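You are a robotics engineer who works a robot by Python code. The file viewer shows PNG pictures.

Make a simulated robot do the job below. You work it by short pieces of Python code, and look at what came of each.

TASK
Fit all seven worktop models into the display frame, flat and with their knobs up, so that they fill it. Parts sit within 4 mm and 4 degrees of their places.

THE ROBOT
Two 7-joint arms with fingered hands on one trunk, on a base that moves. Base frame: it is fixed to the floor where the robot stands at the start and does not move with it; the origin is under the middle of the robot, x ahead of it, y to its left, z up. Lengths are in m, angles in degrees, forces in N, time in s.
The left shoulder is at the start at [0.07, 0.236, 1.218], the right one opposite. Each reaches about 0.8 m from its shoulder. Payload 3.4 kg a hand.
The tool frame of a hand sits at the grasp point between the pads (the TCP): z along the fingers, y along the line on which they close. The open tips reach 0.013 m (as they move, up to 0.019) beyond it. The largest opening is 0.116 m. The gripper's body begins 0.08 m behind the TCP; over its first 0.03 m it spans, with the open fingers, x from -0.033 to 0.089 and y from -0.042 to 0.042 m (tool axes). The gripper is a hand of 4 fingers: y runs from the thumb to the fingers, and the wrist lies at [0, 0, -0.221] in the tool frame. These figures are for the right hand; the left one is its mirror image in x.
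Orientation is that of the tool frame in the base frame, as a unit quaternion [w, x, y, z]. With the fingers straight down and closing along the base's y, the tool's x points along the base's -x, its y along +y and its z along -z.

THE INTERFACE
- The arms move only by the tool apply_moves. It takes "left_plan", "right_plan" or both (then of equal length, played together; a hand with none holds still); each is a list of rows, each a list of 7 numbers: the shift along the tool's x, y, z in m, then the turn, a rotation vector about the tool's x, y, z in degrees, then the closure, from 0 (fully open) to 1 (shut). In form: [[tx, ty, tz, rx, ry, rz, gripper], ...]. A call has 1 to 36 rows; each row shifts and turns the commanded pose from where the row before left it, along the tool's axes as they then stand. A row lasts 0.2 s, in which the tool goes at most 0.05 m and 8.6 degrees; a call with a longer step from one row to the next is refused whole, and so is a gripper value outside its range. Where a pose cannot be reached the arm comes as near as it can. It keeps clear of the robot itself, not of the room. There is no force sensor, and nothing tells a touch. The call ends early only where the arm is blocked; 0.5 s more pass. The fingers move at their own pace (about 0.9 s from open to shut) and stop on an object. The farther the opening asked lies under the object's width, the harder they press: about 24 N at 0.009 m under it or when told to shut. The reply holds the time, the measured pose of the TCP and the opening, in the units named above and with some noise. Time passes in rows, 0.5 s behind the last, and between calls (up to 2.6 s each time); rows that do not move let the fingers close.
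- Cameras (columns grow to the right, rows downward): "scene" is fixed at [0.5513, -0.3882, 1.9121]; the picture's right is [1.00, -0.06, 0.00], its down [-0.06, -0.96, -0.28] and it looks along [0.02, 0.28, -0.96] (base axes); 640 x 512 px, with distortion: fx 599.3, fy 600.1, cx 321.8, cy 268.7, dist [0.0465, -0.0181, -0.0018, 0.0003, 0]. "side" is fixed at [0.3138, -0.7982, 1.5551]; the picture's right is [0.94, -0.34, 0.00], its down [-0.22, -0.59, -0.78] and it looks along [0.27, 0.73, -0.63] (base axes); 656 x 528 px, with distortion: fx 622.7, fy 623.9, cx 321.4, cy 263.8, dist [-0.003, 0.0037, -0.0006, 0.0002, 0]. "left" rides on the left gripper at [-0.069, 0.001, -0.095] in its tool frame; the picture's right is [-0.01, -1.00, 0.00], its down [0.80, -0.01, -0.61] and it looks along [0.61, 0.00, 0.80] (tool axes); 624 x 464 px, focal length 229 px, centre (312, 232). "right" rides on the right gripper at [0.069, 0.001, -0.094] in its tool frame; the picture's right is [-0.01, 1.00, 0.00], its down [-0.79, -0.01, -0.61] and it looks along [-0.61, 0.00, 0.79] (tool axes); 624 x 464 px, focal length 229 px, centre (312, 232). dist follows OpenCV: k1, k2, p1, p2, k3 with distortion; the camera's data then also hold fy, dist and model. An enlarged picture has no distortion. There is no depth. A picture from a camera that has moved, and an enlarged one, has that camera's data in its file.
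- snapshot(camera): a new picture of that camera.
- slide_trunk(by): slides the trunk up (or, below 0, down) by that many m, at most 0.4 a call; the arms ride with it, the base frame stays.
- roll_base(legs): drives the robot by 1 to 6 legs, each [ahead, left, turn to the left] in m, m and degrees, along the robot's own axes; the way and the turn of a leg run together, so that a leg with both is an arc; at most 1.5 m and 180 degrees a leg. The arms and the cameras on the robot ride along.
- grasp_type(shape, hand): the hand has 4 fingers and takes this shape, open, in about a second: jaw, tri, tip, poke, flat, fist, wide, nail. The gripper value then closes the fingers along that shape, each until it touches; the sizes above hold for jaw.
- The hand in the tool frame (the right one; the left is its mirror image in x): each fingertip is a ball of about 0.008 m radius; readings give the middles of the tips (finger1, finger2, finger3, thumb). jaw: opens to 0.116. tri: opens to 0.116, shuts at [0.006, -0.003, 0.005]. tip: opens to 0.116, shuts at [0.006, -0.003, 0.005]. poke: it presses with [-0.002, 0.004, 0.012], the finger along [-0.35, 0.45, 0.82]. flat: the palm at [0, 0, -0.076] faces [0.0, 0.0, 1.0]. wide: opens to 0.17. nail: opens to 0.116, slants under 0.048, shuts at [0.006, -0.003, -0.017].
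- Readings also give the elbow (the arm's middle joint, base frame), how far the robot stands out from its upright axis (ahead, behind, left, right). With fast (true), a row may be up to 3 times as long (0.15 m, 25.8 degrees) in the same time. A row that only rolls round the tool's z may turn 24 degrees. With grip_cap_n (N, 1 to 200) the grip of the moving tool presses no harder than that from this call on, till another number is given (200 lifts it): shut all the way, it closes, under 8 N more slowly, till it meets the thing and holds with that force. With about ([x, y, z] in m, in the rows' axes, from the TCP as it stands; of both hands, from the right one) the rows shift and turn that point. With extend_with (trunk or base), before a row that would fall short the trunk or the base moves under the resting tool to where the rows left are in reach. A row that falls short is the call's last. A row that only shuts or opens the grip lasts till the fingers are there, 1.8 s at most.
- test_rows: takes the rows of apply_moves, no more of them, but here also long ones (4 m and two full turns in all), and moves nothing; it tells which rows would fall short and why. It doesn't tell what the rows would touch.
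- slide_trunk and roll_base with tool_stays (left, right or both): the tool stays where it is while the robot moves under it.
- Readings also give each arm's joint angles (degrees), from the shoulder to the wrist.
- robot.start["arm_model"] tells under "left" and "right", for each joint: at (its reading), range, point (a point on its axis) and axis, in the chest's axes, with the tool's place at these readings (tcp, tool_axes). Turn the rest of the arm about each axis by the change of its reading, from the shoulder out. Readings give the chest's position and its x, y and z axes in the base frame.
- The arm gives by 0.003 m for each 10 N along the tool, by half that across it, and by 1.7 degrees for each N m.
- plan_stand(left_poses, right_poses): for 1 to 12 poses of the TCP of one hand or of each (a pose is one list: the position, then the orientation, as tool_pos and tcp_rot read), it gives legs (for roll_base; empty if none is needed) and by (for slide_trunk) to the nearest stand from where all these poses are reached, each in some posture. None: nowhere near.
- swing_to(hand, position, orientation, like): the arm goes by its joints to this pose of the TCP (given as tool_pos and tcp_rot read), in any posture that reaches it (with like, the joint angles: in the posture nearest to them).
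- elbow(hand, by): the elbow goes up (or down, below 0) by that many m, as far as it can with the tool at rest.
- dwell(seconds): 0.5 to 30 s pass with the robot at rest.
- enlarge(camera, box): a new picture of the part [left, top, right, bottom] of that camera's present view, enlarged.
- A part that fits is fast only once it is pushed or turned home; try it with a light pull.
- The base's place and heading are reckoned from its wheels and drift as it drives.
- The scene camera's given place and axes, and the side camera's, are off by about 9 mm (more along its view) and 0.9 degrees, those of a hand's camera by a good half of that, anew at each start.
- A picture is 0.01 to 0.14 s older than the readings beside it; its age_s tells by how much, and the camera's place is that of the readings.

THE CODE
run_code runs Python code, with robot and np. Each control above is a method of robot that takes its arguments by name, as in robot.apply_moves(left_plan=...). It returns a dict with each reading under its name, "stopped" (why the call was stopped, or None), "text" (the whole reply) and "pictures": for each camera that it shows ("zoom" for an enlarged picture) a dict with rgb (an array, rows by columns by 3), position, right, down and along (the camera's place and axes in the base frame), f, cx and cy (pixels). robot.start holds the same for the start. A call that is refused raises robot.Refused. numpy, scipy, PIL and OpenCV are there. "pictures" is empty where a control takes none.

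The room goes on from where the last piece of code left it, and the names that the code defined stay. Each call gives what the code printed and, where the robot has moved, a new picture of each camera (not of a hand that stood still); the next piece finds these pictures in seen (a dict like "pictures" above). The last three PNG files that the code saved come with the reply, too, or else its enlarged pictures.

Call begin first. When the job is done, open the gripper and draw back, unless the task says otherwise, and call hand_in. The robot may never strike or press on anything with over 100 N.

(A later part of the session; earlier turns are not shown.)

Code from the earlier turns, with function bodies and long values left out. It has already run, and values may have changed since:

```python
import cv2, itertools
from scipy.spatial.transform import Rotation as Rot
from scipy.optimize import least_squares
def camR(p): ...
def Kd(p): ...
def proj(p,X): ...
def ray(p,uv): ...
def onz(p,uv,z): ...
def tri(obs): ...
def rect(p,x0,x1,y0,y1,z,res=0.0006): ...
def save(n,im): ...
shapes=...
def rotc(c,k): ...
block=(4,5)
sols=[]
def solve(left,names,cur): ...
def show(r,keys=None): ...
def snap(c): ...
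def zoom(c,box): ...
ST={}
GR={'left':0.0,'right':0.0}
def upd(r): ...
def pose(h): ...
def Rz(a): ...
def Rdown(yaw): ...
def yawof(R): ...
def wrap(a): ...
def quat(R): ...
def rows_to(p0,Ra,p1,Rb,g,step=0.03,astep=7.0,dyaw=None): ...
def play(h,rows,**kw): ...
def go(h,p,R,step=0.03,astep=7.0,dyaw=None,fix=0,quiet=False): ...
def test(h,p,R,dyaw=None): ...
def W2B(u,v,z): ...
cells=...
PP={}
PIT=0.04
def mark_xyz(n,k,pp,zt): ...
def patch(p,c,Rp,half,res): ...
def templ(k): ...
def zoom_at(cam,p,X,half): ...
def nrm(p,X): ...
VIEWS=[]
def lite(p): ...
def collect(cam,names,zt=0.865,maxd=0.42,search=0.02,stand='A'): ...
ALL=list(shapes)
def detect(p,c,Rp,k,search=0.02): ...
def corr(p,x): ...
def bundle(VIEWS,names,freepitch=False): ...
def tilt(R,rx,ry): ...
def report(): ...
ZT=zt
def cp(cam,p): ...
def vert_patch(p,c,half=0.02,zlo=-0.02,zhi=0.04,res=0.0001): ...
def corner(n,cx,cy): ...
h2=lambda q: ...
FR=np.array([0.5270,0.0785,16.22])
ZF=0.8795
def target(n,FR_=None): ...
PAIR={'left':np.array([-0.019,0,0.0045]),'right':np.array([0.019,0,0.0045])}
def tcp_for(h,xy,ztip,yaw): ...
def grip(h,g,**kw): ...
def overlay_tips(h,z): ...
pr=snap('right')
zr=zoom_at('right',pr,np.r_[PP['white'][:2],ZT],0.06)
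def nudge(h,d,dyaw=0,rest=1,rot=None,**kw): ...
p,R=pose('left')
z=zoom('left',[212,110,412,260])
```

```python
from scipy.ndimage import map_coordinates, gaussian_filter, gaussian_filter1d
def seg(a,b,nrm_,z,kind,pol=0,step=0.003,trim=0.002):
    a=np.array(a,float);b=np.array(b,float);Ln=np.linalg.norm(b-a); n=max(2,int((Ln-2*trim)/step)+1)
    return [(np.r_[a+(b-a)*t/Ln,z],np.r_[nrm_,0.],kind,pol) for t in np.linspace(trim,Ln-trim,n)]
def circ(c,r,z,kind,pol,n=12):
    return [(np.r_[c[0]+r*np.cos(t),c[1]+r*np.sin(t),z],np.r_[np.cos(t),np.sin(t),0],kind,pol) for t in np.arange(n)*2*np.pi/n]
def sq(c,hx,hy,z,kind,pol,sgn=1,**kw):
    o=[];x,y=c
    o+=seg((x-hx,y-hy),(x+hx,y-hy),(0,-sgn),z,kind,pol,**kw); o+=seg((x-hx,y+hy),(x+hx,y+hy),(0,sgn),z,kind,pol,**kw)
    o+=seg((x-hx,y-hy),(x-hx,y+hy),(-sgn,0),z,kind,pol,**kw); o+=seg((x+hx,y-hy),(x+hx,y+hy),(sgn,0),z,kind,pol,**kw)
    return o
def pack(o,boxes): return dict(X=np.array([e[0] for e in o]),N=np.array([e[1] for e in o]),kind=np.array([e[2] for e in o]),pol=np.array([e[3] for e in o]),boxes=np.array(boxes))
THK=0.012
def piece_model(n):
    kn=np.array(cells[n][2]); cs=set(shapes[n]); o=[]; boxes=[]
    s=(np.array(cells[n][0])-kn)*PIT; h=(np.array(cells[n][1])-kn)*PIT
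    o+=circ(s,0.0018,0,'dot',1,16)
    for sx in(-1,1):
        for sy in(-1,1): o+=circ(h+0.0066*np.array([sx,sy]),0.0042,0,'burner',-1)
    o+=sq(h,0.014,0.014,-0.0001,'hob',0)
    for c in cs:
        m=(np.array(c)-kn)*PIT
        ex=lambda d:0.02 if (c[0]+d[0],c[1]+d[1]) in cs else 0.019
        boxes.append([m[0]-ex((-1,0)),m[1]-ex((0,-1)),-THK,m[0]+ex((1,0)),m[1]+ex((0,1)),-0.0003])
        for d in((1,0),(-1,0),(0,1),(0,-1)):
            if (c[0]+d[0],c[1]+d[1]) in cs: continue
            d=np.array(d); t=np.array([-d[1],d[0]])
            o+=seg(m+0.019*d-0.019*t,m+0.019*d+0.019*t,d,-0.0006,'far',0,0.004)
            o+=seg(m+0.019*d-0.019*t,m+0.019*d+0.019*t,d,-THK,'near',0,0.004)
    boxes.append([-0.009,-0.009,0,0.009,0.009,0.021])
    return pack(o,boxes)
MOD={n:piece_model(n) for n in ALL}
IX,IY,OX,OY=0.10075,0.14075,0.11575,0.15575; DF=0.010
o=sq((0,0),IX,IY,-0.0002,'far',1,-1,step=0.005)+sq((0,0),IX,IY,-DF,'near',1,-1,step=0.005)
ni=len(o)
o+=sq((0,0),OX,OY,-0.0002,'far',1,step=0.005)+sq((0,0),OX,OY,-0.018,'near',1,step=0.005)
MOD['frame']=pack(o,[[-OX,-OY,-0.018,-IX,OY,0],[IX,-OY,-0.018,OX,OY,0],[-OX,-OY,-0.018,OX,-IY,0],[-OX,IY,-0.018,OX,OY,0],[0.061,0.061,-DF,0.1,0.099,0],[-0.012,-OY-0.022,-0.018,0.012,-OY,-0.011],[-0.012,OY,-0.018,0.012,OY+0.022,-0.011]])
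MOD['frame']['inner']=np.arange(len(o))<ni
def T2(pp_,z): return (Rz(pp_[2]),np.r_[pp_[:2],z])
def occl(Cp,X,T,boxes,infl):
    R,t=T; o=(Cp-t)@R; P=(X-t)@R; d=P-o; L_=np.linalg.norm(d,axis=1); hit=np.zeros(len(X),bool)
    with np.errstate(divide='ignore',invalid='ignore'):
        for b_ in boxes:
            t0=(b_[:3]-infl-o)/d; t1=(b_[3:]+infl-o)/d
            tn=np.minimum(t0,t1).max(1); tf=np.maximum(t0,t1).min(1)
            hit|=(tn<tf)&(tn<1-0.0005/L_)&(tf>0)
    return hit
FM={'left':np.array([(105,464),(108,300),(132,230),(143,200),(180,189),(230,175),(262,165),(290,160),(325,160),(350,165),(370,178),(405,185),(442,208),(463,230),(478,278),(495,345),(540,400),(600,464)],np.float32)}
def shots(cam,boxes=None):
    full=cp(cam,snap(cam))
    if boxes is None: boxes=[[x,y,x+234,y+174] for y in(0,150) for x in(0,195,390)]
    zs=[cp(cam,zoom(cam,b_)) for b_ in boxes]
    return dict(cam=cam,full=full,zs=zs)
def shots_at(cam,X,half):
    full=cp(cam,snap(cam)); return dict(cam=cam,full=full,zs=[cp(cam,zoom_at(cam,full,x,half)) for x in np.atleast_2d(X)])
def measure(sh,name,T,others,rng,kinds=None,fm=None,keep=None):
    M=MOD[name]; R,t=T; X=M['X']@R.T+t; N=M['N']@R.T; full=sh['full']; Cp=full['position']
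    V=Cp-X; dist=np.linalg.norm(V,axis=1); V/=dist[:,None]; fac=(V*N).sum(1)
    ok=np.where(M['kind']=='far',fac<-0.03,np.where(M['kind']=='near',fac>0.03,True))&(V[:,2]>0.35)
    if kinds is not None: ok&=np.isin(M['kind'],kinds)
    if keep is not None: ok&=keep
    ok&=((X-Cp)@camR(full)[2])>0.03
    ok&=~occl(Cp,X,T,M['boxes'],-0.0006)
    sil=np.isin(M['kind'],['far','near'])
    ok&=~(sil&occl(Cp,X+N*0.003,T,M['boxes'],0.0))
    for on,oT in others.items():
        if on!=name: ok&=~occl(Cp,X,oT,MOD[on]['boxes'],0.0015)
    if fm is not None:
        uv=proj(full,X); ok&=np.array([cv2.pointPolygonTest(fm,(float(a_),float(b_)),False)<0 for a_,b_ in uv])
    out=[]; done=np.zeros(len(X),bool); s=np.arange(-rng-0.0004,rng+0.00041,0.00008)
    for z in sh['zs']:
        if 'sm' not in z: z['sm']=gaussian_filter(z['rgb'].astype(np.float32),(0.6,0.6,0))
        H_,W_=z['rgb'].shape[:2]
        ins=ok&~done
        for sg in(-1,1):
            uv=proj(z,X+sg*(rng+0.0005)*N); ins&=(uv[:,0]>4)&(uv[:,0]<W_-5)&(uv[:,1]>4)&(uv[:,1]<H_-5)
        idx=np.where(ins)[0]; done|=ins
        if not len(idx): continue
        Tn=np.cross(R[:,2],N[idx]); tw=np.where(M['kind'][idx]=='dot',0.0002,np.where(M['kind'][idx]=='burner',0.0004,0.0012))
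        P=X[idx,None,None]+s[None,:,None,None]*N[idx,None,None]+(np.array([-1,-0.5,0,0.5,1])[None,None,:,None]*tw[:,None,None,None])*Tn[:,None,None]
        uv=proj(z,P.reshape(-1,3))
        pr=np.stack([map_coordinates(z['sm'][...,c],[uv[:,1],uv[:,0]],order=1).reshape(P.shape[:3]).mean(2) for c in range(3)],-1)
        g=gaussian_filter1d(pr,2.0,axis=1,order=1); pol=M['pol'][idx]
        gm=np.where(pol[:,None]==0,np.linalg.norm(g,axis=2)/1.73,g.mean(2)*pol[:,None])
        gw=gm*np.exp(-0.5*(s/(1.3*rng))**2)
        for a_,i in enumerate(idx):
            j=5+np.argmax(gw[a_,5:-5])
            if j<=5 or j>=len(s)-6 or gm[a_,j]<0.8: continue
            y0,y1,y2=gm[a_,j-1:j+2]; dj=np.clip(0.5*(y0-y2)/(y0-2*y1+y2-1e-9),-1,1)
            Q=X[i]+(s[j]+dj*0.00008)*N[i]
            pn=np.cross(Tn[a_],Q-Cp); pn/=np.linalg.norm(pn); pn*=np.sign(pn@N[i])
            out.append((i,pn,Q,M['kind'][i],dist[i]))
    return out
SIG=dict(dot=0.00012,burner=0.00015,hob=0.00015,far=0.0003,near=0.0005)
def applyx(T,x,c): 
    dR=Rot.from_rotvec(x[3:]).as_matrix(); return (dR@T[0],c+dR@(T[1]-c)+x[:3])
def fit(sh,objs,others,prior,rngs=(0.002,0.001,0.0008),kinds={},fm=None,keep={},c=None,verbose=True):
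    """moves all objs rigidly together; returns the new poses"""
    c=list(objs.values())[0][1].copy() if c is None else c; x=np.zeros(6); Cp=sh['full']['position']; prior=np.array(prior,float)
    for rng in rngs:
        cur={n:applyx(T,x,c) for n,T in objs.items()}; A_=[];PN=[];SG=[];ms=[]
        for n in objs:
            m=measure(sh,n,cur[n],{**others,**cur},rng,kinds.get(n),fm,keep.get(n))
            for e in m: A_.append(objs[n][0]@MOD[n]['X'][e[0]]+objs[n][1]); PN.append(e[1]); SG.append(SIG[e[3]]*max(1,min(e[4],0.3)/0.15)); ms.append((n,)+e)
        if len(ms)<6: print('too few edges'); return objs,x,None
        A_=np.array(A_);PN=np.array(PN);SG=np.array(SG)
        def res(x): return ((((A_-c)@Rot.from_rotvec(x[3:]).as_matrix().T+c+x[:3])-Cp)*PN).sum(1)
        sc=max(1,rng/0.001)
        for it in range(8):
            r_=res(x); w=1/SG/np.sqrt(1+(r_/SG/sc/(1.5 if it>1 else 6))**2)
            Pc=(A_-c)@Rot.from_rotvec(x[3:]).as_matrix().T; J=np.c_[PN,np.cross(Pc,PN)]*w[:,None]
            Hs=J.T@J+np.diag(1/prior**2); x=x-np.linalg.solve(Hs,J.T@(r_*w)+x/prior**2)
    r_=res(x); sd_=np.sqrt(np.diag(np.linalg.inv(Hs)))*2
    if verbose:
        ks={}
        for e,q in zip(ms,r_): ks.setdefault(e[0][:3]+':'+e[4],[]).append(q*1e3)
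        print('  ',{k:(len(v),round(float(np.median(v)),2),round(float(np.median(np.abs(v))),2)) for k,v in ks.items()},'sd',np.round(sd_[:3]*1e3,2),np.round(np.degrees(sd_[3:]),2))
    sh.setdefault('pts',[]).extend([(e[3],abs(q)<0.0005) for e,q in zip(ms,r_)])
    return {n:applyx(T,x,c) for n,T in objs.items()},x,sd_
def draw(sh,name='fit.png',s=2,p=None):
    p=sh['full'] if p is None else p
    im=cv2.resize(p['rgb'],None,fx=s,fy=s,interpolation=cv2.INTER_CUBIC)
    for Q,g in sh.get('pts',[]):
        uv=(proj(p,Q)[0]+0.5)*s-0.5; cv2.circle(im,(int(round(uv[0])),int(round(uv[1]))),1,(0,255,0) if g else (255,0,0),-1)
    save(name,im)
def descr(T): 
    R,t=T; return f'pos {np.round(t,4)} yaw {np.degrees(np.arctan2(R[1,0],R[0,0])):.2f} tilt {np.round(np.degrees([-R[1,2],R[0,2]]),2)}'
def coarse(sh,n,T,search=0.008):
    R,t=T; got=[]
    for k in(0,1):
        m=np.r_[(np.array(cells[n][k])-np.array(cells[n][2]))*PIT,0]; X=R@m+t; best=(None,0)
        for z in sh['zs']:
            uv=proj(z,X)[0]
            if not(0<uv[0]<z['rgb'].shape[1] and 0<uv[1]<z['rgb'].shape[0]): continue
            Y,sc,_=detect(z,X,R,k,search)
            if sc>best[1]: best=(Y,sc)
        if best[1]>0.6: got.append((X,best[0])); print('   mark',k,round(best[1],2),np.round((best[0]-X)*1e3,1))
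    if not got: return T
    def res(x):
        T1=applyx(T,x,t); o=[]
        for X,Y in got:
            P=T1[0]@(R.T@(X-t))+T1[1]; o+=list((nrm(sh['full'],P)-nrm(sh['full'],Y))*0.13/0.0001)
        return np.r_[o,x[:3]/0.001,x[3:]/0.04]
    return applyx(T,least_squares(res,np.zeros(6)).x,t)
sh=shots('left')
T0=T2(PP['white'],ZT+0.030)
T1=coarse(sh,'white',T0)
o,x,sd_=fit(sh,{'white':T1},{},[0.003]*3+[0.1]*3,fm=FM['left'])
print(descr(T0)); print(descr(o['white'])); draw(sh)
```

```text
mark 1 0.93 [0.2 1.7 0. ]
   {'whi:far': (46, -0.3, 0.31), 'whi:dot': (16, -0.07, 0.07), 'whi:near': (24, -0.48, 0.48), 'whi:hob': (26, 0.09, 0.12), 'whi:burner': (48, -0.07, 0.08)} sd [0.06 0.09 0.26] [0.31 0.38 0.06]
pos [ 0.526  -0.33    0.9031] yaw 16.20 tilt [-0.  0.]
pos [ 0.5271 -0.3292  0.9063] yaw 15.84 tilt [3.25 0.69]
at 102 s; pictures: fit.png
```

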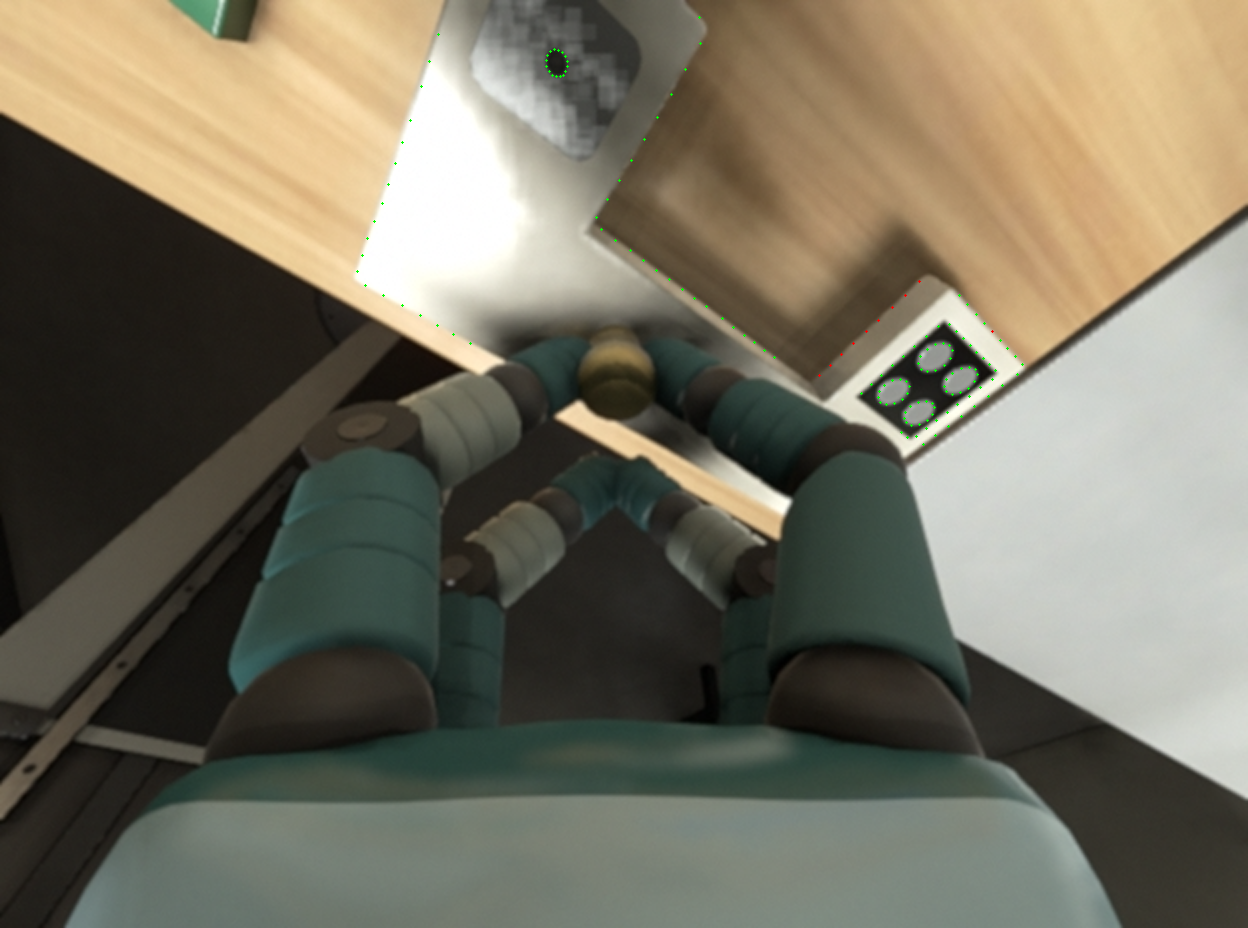

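```python
HW=0.01925
def piece_model(n):
    kn=np.array(cells[n][2]); cs=set(shapes[n]); o=[]; boxes=[]
    s=(np.array(cells[n][0])-kn)*PIT; h=(np.array(cells[n][1])-kn)*PIT
    o+=circ(s,0.00185,0,'dot',1,16)
    for sx in(-1,1):
        for sy in(-1,1): o+=circ(h+0.0066*np.array([sx,sy]),0.00425,0,'burner',-1)
    o+=sq(h,0.0139,0.0139,-0.0001,'hob',0)
    for c in cs:
        m=(np.array(c)-kn)*PIT
        ex=lambda d:0.02 if (c[0]+d[0],c[1]+d[1]) in cs else HW
        boxes.append([m[0]-ex((-1,0)),m[1]-ex((0,-1)),-THK,m[0]+ex((1,0)),m[1]+ex((0,1)),-0.0003])
        for d in((1,0),(-1,0),(0,1),(0,-1)):
            if (c[0]+d[0],c[1]+d[1]) in cs: continue
            d=np.array(d); t=np.array([-d[1],d[0]])
            o+=seg(m+HW*d-HW*t,m+HW*d+HW*t,d,-0.0006,'far',0,0.004)
            o+=seg(m+HW*d-HW*t,m+HW*d+HW*t,d,-THK,'near',0,0.004)
    boxes.append([-0.009,-0.009,0,0.009,0.009,0.021])
    return pack(o,boxes)
for n in ALL: MOD[n]=piece_model(n)
def mul(A,B): return (A[0]@B[0],A[0]@B[1]+A[1])
def inv(A): return (A[0].T,-A[0].T@A[1])
def camT(p): return (camR(p).T,np.array(p['position']))
def toolT(h): p,R=pose(h); return (R,p)
# camera in the tool frame (mean over the calibration views)
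def handeye(h):
    Ts=[mul(inv((v['tool'][1],v['tool'][0])),camT(cp(h,v['p']))) for v in VIEWS if v['cam']==h]
    print(np.std([T[1] for T in Ts],0))
    return (Rot.from_matrix([T[0] for T in Ts]).mean().as_matrix(),np.mean([T[1] for T in Ts],0))
HE={'left':handeye('left')}; print(HE)
INH={}
def set_inhand(h,sh,T): INH[h]=mul(HE[h],mul(inv(camT(sh['full'])),T))
def move_piece(h,Tg,**kw):
    Tt=mul(Tg,inv(INH[h])); return go(h,Tt[1],Tt[0],**kw)
ZS=0.8812
o,x,sd_=fit(sh,o,{},[0.003]*3+[0.1]*3,fm=FM['left']); print(descr(o['white']))
set_inhand('left',sh,o['white']); print(INH['left'][1])
move_piece('left',T2(PP['white'],0.95),step=0.015)
move_piece('left',T2(target('white'),0.95),step=0.025)
move_piece('left',T2(target('white'),ZS+0.022),step=0.01)
play('left',[[0,0,0,0,0,0,1.0]]*2)
PLACED={}
def frame_keep():
    M=MOD['frame']; filled={block}|{c for n in PLACED for c in sols[0][n][3]}
    Q=M['X'][:,:2]+M['N'][:,:2]*0.02; k=np.ones(len(Q),bool)
    for d in(-0.003,0.003):
        ij=np.floor((Q+d)/PIT+[2.5,3.5]).astype(int)
        k&=~(M['inner']&np.array([tuple(a) in filled for a in ij]))
    return k
def look(h,n,rngs=(0.003,0.0015,0.0008,0.0008),show=True):
    """held part and frame in the hand camera; returns the part's pose in the world of the frame"""
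    sh=shots(h); Tc=camT(sh['full'])
    Tp=mul(Tc,mul(inv(HE[h]),INH[h]))
    Tp=coarse(sh,n,Tp,0.005)
    o,x,_=fit(sh,{n:Tp},{},[0.003]*3+[0.1]*3,fm=FM[h]); Tp=o[n]
    old=INH[h]; set_inhand(h,sh,Tp); dT=mul(inv(old),INH[h])
    print('  slip in hand mm',np.round(dT[1]*1e3,2),'deg',np.round(np.degrees(Rot.from_matrix(dT[0]).as_rotvec()),2))
    W_={'frame':T2(FR,ZF),**{m:T2(PLACED[m],ZS) for m in PLACED}}
    o,x,_=fit(sh,W_,{n:Tp},[0.003,0.003,0.001,0.003,0.003,0.006],rngs=rngs,kinds={m:['dot','burner','hob'] for m in PLACED},fm=FM[h],keep={'frame':frame_keep()},c=Tp[1].copy())
    print('  world shift mm',np.round(x[:3]*1e3,2),'deg',np.round(np.degrees(x[3:]),2))
    Tw=mul(mul(W_['frame'],inv(o['frame'])),Tp)
    if show: draw(sh)
    LAST.update(Tw=Tw,sh=sh,x=x); err(n,Tw); return Tw
LAST={}
def err(n,Tw):
    tg=target(n); d=Rz(-FR[2])@(Tw[1]-np.r_[tg[:2],ZS]); rv=Rz(-FR[2])@np.degrees(Rot.from_matrix(Tw[0]@Rz(-tg[2])).as_rotvec())
    print(f'  {n}: off (u,v,z) mm',np.round(d*1e3,2),'rot deg',np.round(rv,2)); return d,rv
Tw=look('left','white')
```

```text
[0.0013 0.001  0.0009]
{'left': (array([[-0.0168,  0.7866,  0.6173],
       [-0.9998, -0.0092, -0.0155],
       [-0.0065, -0.6174,  0.7866]]), array([-0.0694, -0.001 , -0.0992]))}
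   {'whi:far': (46, -0.09, 0.18), 'whi:dot': (16, -0.03, 0.04), 'whi:near': (23, -0.23, 0.23), 'whi:hob': (27, 0.02, 0.04), 'whi:burner': (48, -0.03, 0.08)} sd [0.06 0.09 0.26] [0.3  0.37 0.05]
pos [ 0.5271 -0.3292  0.906 ] yaw 15.86 tilt [3.  0.7]
[-0.0195 -0.0001  0.0128]
left at [ 0.5124 -0.3452  0.9621] err mm [-1.  -1.  -1.4] rot err [ 0.22 -0.13 -0.35] J [90.2, 0.7, -96.6, 101.9, -91.7, 80.5, 45.2]
left at [0.4139 0.1192 0.9618] err mm [-1.3  0.5 -1.7] rot err [-0.2  -0.31  0.15] J [89.5, 95.0, -97.2, 125.2, -91.5, 82.2, -25.7]
left at [0.4151 0.1188 0.9167] err mm [-0.1  0.1  0. ] rot err [-0.23  0.31  0.24] J [84.3, 92.2, -100.7, 122.7, -95.7, 75.1, -24.9]
too few edges
  slip in hand mm [0. 0. 0.] deg [-0.  0.  0.]
   {'fra:far': (30, -0.02, 0.03), 'fra:near': (17, -0.34, 0.34)} sd [1.01 0.4  0.98] [0.29 0.29 0.39]
  world shift mm [-1.12 -1.36  0.36] deg [-0.11  0.1   0.13]
  white: off (u,v,z) mm [ 0.96 -0.48 21.38] rot deg [-0.01  0.11 -0.01]
at 110 s; pictures: scene, left, side, fit.png
```

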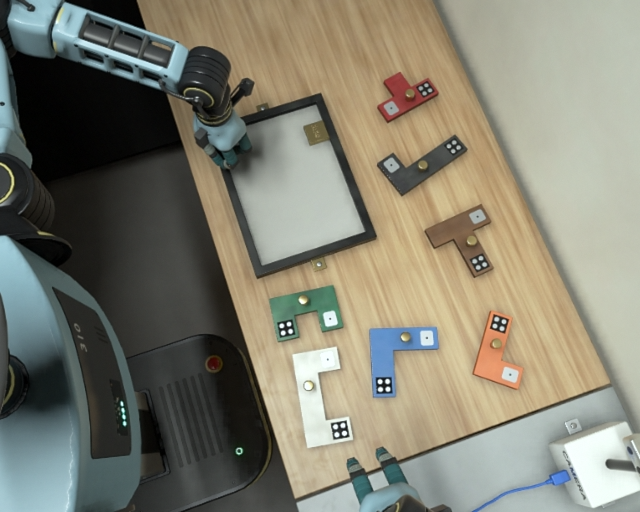

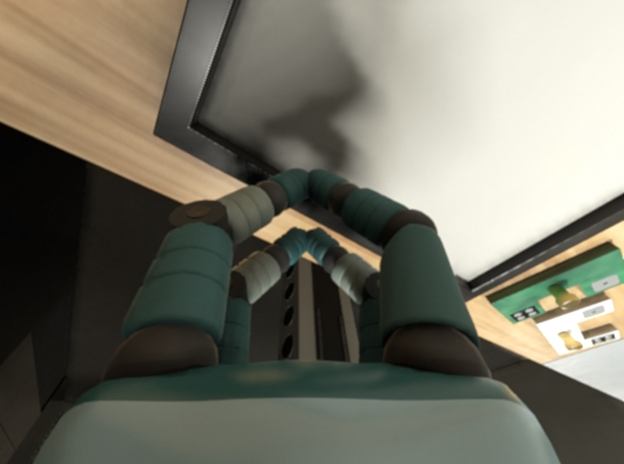

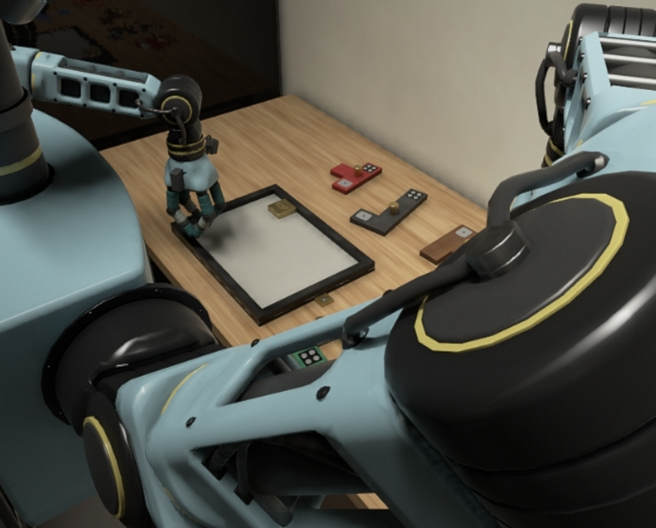

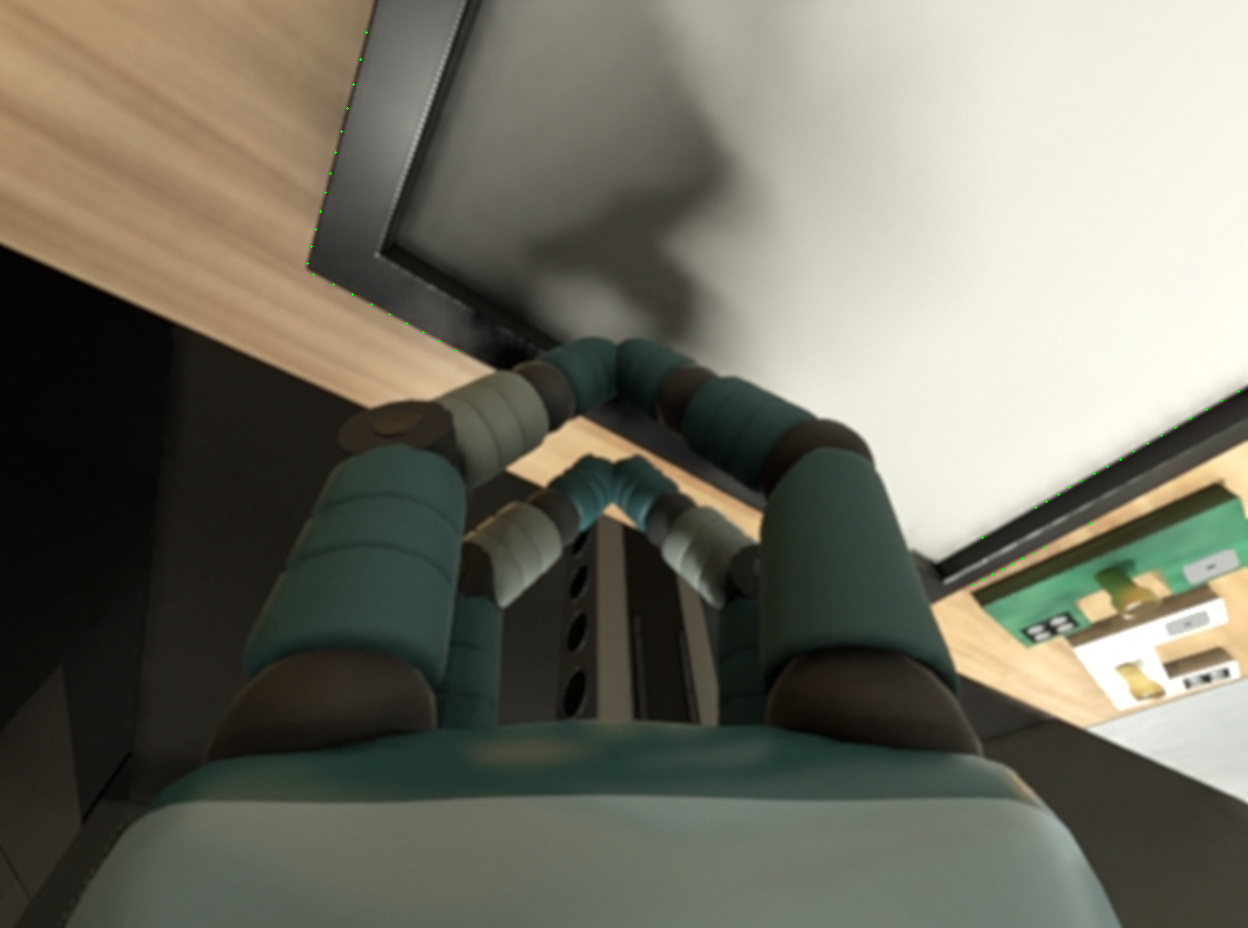

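```python
def locate(cam,n,guess,zt,search=0.012,verbose=True,free=False,others={}):
    T=T2(guess,zt); X=[mark_xyz(n,k,guess,zt) for k in(0,1)]
    ctr=T[0]@np.r_[(np.mean(shapes[n],0)-cells[n][2])*PIT,0]+T[1]
    full=cp(cam,snap(cam)); zs=[zoom_at(cam,full,ctr,0.09)]
    sh=dict(cam=cam,full=full,zs=[cp(cam,z) for z in zs if z is not None])
    Y=[detect(sh['zs'][0],X[k],T[0],k,search) for k in(0,1)]
    if min(Y[0][1],Y[1][1])>0.6:
        d=Y[1][0]-Y[0][0]; m=np.subtract(cells[n][1],cells[n][0]); th=np.degrees(np.arctan2(d[1],d[0])-np.arctan2(m[1],m[0]))
        k=(Y[0][0]+Y[1][0])/2+Rz(th)@np.r_[(np.array(cells[n][2])-np.mean(cells[n][:2],0))*PIT,0]; T=T2([k[0],k[1],th],zt)
    else: print('   marker scores',Y[0][1],Y[1][1])
    o,x,sd_=fit(sh,{n:T},others,[0.002,0.002,0.003 if free else 1e-5,0.05 if free else 1e-4,0.05 if free else 1e-4,0.03],rngs=(0.0015,0.001),kinds={n:['dot','burner','hob']},verbose=verbose)
    R,t=o[n]; return np.array([t[0],t[1],np.degrees(np.arctan2(R[1,0],R[0,0]))]),o[n],sh
Sc=cp('scene',seen['scene'])
X=onz(Sc,[(329,359.5),(339.5,430)],ZT); d=X[1]-X[0]; th=np.degrees(np.arctan2(d[1],d[0]))+90
k=X.mean(0)+Rz(th)@np.r_[(np.array(cells['white'][2])-np.mean(cells['white'][:2],0))*PIT,0]
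PP['white'],_,sh=locate('scene','white',[k[0],k[1],th],ZT); print(PP['white'])
print(locate('scene','green',PP['green'],ZT)[0],PP['green'])
def go(h,p,R,step=0.03,astep=7.0,dyaw=None,rest=2,quiet=False,**kw):
    p=np.array(p,float)
    r=play(h,rows_to(*pose(h),p,R,GR[h],step,astep,dyaw)+[[0,0,0,0,0,0,GR[h]]]*rest,**kw)
    q,Q=pose(h)
    if not quiet: print(h,'at',q,'err mm',np.round((q-p)*1e3,1),'rot err',np.round(np.degrees(Rot.from_matrix(Q@R.T).as_rotvec()),2),'w',ST[h+'_gripper_width'],'t',ST['t'])
    return r
p,R=pose('left'); go('left',p+[0,0,0.06],R)
grip('left',0.62)
yw=PP['white'][2]+34
go('left',tcp_for('left',PP['white'],ZT+0.10,yw),Rdown(yw))
go('left',tcp_for('left',PP['white'],ZT+0.035,yw),Rdown(yw),step=0.015)
```

```text
{'whi:dot': (16, -0.0, 0.03), 'whi:burner': (48, 0.2, 0.2), 'whi:hob': (32, 0.0, 0.02)} sd [0.11 0.12 0.02] [0.01 0.01 0.09]
[ 0.5449 -0.3027  6.858 ]
   {'gre:dot': (16, -0.02, 0.02), 'gre:burner': (48, 0.19, 0.19), 'gre:hob': (32, -0.07, 0.07)} sd [0.14 0.09 0.02] [0.01 0.01 0.14]
[ 0.5423 -0.154   9.8231] [ 0.5423 -0.154   9.8144]
left at [0.4165 0.1191 0.9771] err mm [1.6 0.2 0.5] rot err [ 0.05 -0.1   0.  ] w 0.0 t 111.0
width 0.0437 [[-0.0193, 0.0295, 0.0046], [0.0186, 0.0296, 0.0048], [0.0187, -0.0294, 0.0059], [-0.0192, -0.0288, 0.0036]]
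left at [ 0.5303 -0.3164  0.9751] err mm [-0.3 -1.3 -2.5] rot err [0.11 0.04 0.11] w 0.044 t 116.4
left at [ 0.5287 -0.3137  0.9133] err mm [-1.9  1.4  0.7] rot err [0.11 0.04 0.11] w 0.044 t 118.1
at 118 s; pictures: scene, left, side, 275_zoom.png, 277_zoom.png
```

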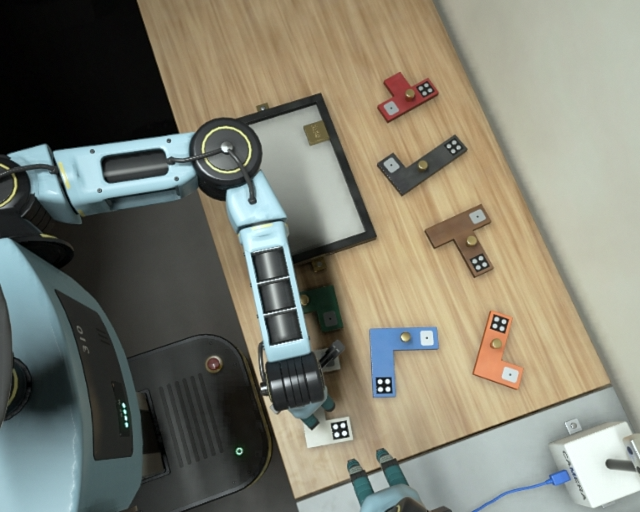

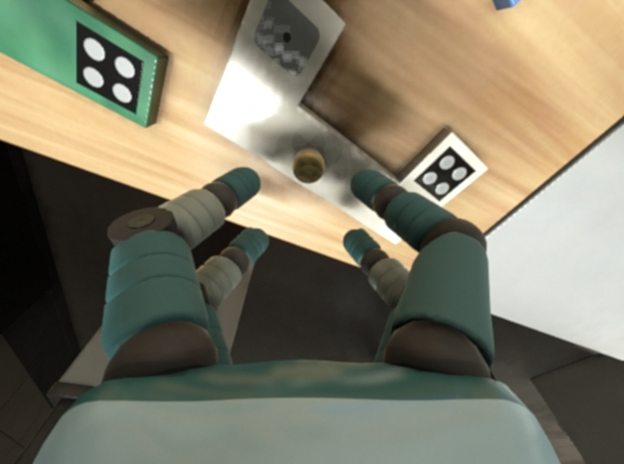

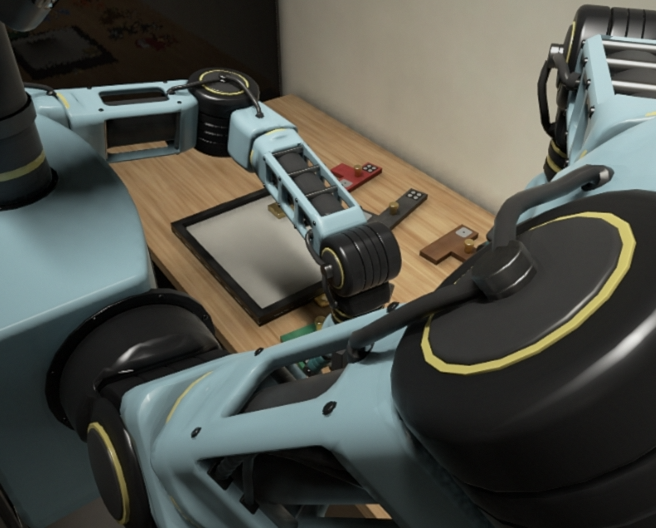

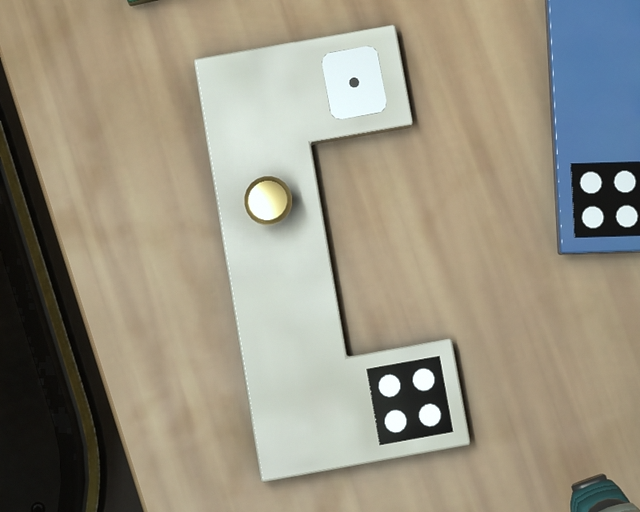

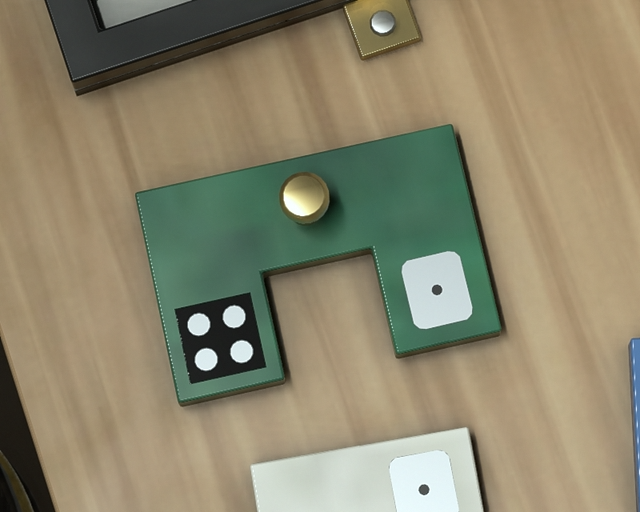

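```python
upd(robot.dwell(seconds=1.0)); p=snap('left')
print(ST['left_tool_pos'], mul(inv(toolT('left')),camT(p)), mul(inv(toolT('left')),camT(cp('left',p)))[1])
def rel(h,dT,step=0.006,astep=4.0,rest=2,**kw):
    return play(h,rows_to(np.zeros(3),np.eye(3),dT[1],dT[0],GR[h],step,astep)+[[0,0,0,0,0,0,GR[h]]]*rest,**kw)
HE['left']=mul(inv(toolT('left')),camT(cp('left',p)))
def see(h,n,T,lying=False,search=0.005,verbose=True,boxes=None):
    sh=shots(h,boxes)
    if T is None: T=mul(camT(sh['full']),mul(inv(HE[h]),INH[h]))
    T=coarse(sh,n,T,search)
    o,x,sd_=fit(sh,{n:T},{},[0.003]*3+([0.004,0.004,0.03] if lying else [0.1]*3),fm=FM[h],verbose=verbose)
    Th=mul(HE[h],mul(inv(camT(sh['full'])),o[n]))
    print('  seen',descr(o[n]),'| in tool',np.round(Th[1]*1e3,2),'normal',np.round(np.degrees(Th[0][:2,2]),2),'yaw',round(np.degrees(np.arctan2(Th[0][1,0],-Th[0][0,0])),2),'t',ST['t'])
    return o[n],Th,sh
Tb,Th,sh=see('left','white',T2(PP['white'],ZT),lying=True)
want=PAIR['left']+[0,0,0.010]
rel('left',(np.eye(3),Th[1]-want-[0,0,0.004]))
Tb,Th,sh=see('left','white',Tb,lying=True)
rel('left',(np.eye(3),Th[1]-want))
Tb,Th,sh=see('left','white',Tb,lying=True)
```

```text
[0.529, -0.3136, 0.9132] (array([[-0.0091,  0.7967,  0.6043],
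       [-1.    , -0.0089, -0.0033],
       [ 0.0027, -0.6043,  0.7967]]), array([-0.071 , -0.0016, -0.0945])) [-0.0711 -0.0038 -0.0993]
   mark 1 0.97 [1.1 0.9 0. ]
   {'whi:far': (52, -0.05, 0.27), 'whi:dot': (16, -0.03, 0.04), 'whi:near': (25, -0.2, 0.2), 'whi:burner': (48, -0.01, 0.08), 'whi:hob': (32, 0.01, 0.05)} sd [0.06 0.09 0.27] [0.23 0.32 0.05]
  seen pos [ 0.5463 -0.3021  0.8726] yaw 6.78 tilt [ 0.26 -0.24] | in tool [-20.54  -2.72  40.57] normal [0.31 0.07] yaw -34.19 t 119.1
   mark 0 0.72 [-0.7 -1.3 -0. ]
   mark 1 0.93 [-1.   0.2 -0. ]
   {'whi:far': (47, -0.15, 0.24), 'whi:dot': (16, -0.03, 0.06), 'whi:near': (15, -0.28, 0.28), 'whi:hob': (22, -0.0, 0.01), 'whi:burner': (44, -0.02, 0.07)} sd [0.06 0.09 0.26] [0.23 0.31 0.05]
  seen pos [ 0.5454 -0.3034  0.8713] yaw 6.84 tilt [ 0.24 -0.01] | in tool [-19.54   0.35  18.95] normal [ 0.23 -0.2 ] yaw -34.21 t 120.3
   mark 0 0.92 [-0.5  0.6  0. ]
   mark 1 0.92 [ 0.  -2.6 -0. ]
   {'whi:far': (45, -0.26, 0.28), 'whi:dot': (16, -0.04, 0.04), 'whi:near': (14, -0.07, 0.07), 'whi:hob': (21, -0.0, 0.06), 'whi:burner': (42, 0.0, 0.07)} sd [0.06 0.09 0.26] [0.23 0.32 0.05]
  seen pos [ 0.5451 -0.303   0.8735] yaw 6.84 tilt [ 0.1  -0.83] | in tool [-19.26  -0.54  14.65] normal [0.73 0.39] yaw -34.17 t 121.0
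at 121 s; pictures: scene, left, side, 305_zoom.png, 306_zoom.png, 307_zoom.png
```

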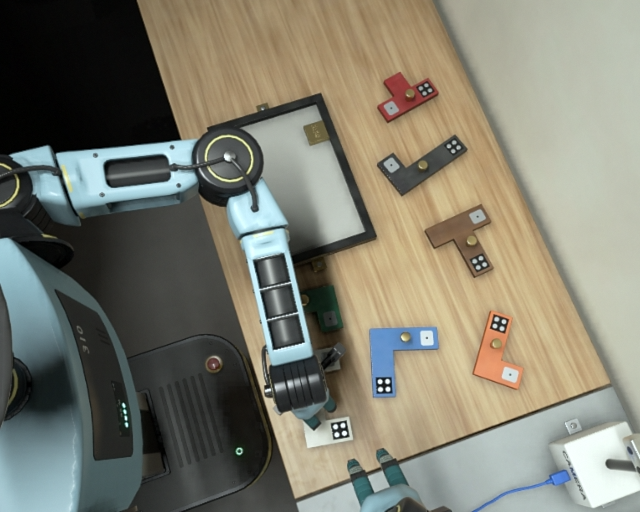

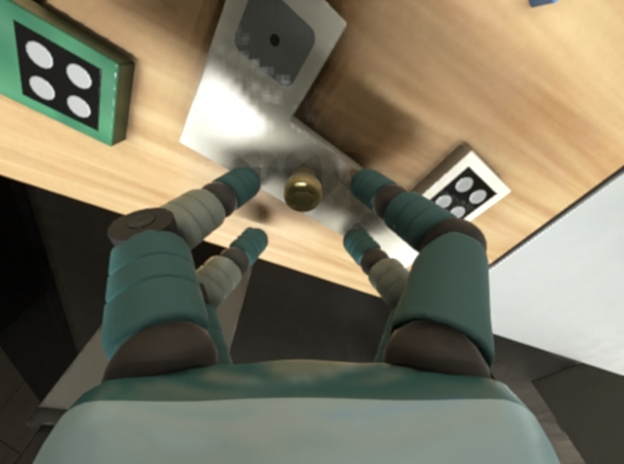

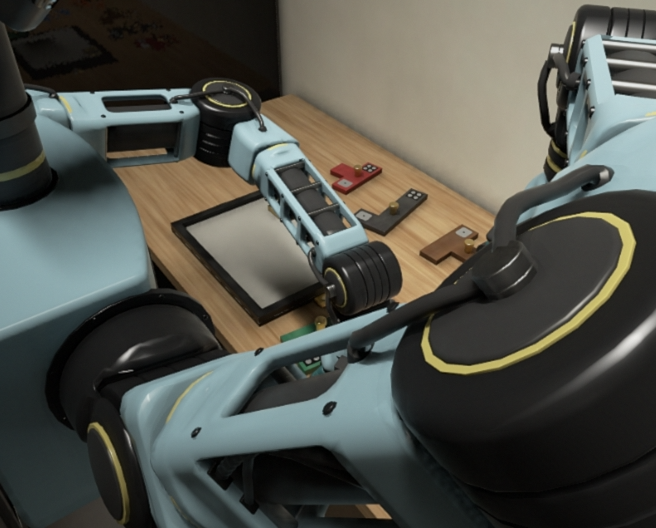

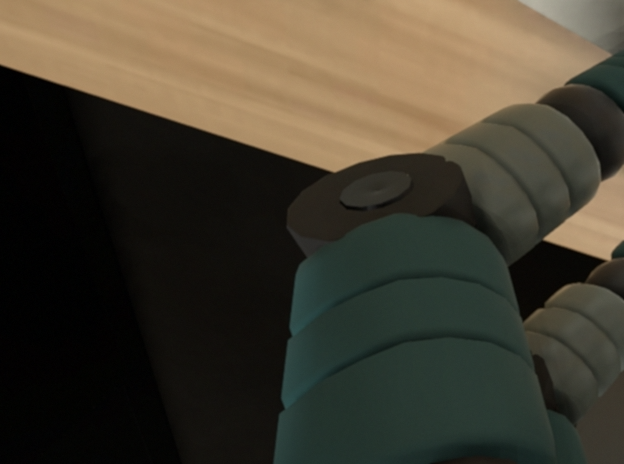

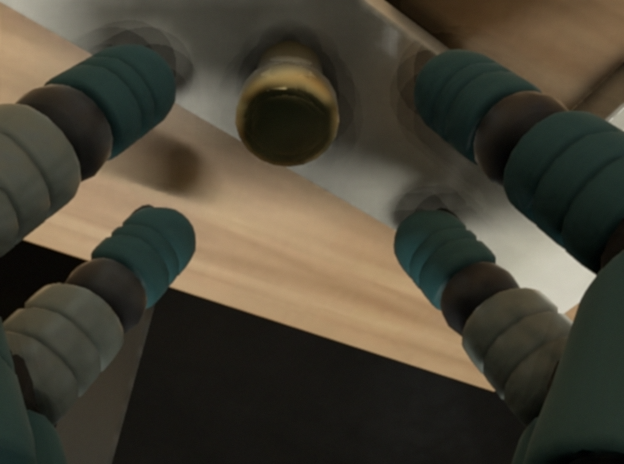

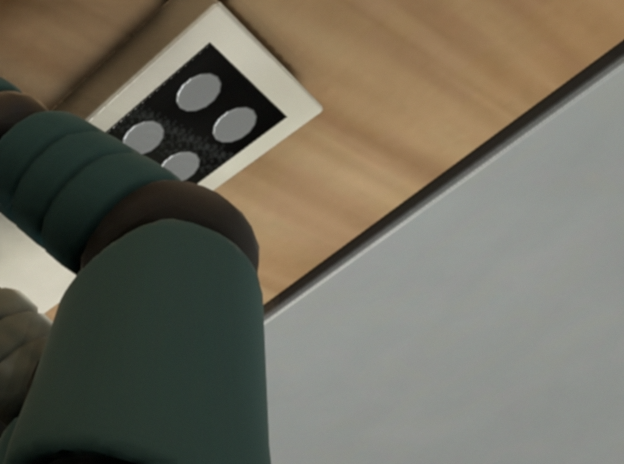

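```python
def handeye(h):
    Ts=[mul(inv((v['tool'][1],v['tool'][0])),camT(v['p'])) for v in VIEWS if v['cam']==h]
    R=Rot.from_matrix([T[0] for T in Ts]).mean().as_matrix(); print(np.mean([T[1] for T in Ts],0))
    pos=np.array([-0.069,0.001,-0.095]) if h=='left' else np.array([0.069,0.001,-0.094])
    return camT(cp(h,dict(position=pos,right=R[:,0],down=R[:,1],along=R[:,2])))
HE['left']=handeye('left'); print(HE['left'])
Tb,Th,sh=see('left','white',Tb,lying=True)
rel('left',(np.eye(3),Th[1]-want))
Tb,Th,sh=see('left','white',Tb,lying=True)
grip('left',1.0,grip_cap_n=6)
for i in range(3):
    play('left',[[0,0,0,0,0,0,1.0]]*2); print(ST['left_gripper_width'],ST['left_fingertips'])
Tb,Th,sh=see('left','white',Tb); INH['left']=Th
ims=[zoom('left',[252,140,372,230])['rgb']]
rel('left',(np.eye(3),np.array([0,0,-0.006])),step=0.003)
for i in range(3):
    Tb,Th,sh=see('left','white',None,verbose=False); INH['left']=Th; print(ST['left_gripper_width'],ST['left_fingertips'])
    ims.append(zoom('left',[252,140,372,230])['rgb'])
    if i<2: upd(robot.dwell(seconds=2.0))
save('hold.png',np.vstack([np.hstack(ims[:2]),np.hstack(ims[2:])]))
```

```text
[-0.0692  0.0012 -0.0943]
(array([[-0.0168,  0.7866,  0.6173],
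       [-0.9998, -0.0092, -0.0155],
       [-0.0065, -0.6174,  0.7866]]), array([-0.0691, -0.0012, -0.0999]))
   mark 0 0.9 [-0.1 -0.1 -0. ]
   mark 1 0.92 [0.  0.1 0. ]
   {'whi:far': (45, -0.09, 0.18), 'whi:dot': (16, -0.02, 0.03), 'whi:near': (14, -0.13, 0.13), 'whi:hob': (21, -0.01, 0.05), 'whi:burner': (42, -0.01, 0.06)} sd [0.06 0.09 0.24] [0.23 0.31 0.05]
  seen pos [ 0.5452 -0.3031  0.8739] yaw 6.82 tilt [ 0.34 -0.68] | in tool [-16.88   1.57  13.57] normal [0.58 0.32] yaw -34.18 t 121.0
   mark 0 0.67 [-0.2 -0.7 -0. ]
   mark 1 0.95 [-0.   0.2  0. ]
   {'whi:far': (46, -0.1, 0.19), 'whi:dot': (16, -0.02, 0.04), 'whi:near': (13, -0.2, 0.2), 'whi:hob': (23, -0.0, 0.04), 'whi:burner': (48, -0.01, 0.08)} sd [0.06 0.09 0.24] [0.22 0.3  0.05]
  seen pos [ 0.5453 -0.3035  0.8735] yaw 6.82 tilt [ 0.33 -0.36] | in tool [-18.75   0.36  13.74] normal [0.35 0.15] yaw -34.18 t 121.8
width 0.0087 [[-0.0186, 0.013, 0.0037], [0.0193, 0.0056, 0.0044], [0.0194, -0.0062, 0.0041], [-0.0192, -0.0125, 0.0041]]
0.0085 [[-0.0193, 0.0124, 0.004], [0.0193, 0.0056, 0.0044], [0.0194, -0.0062, 0.0041], [-0.0192, -0.0125, 0.0041]]
0.0085 [[-0.0193, 0.0124, 0.004], [0.0193, 0.0056, 0.0044], [0.0194, -0.0062, 0.0041], [-0.0192, -0.0125, 0.0041]]
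0.0085 [[-0.0193, 0.0124, 0.004], [0.0193, 0.0056, 0.0044], [0.0194, -0.0062, 0.0041], [-0.0192, -0.0125, 0.0041]]
   mark 0 0.62 [-0.1 -1.5 -0. ]
   mark 1 0.96 [ 0.2 -0.1  0. ]
   {'whi:far': (47, -0.07, 0.2), 'whi:dot': (16, -0.01, 0.03), 'whi:near': (16, -0.16, 0.16), 'whi:hob': (25, -0.0, 0.06), 'whi:burner': (48, -0.01, 0.07)} sd [0.06 0.09 0.26] [0.27 0.41 0.05]
  seen pos [ 0.5455 -0.3047  0.8732] yaw 6.89 tilt [ 0.94 -0.47] | in tool [-18.94  -0.22  13.2 ] normal [ 0.87 -0.16] yaw -34.07 t 126.5
  seen pos [ 0.5438 -0.3024  0.8815] yaw 6.18 tilt [ 2.4  -1.32] | in tool [-19.32   0.62  11.31] normal [ 2.51 -0.59] yaw -34.77 t 127.6
0.0083 [[-0.0193, 0.0124, 0.004], [0.0193, 0.0056, 0.0044], [0.0194, -0.0062, 0.0041], [-0.0196, -0.0135, 0.0039]]
  seen pos [ 0.5439 -0.3025  0.8815] yaw 6.24 tilt [ 2.76 -1.03] | in tool [-19.34   0.65  11.41] normal [ 2.52 -1.04] yaw -34.72 t 129.6
0.0083 [[-0.0193, 0.0124, 0.004], [0.0193, 0.0056, 0.0044], [0.0194, -0.0062, 0.0041], [-0.0196, -0.0135, 0.0039]]
  seen pos [ 0.5439 -0.3025  0.8815] yaw 6.23 tilt [ 2.76 -1.08] | in tool [-19.34   0.65  11.4 ] normal [ 2.55 -1.02] yaw -34.72 t 131.6
0.0083 [[-0.0193, 0.0124, 0.004], [0.0193, 0.0056, 0.0044], [0.0194, -0.0062, 0.0041], [-0.0196, -0.0135, 0.0039]]
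at 132 s; pictures: scene, left, side, hold.png
```

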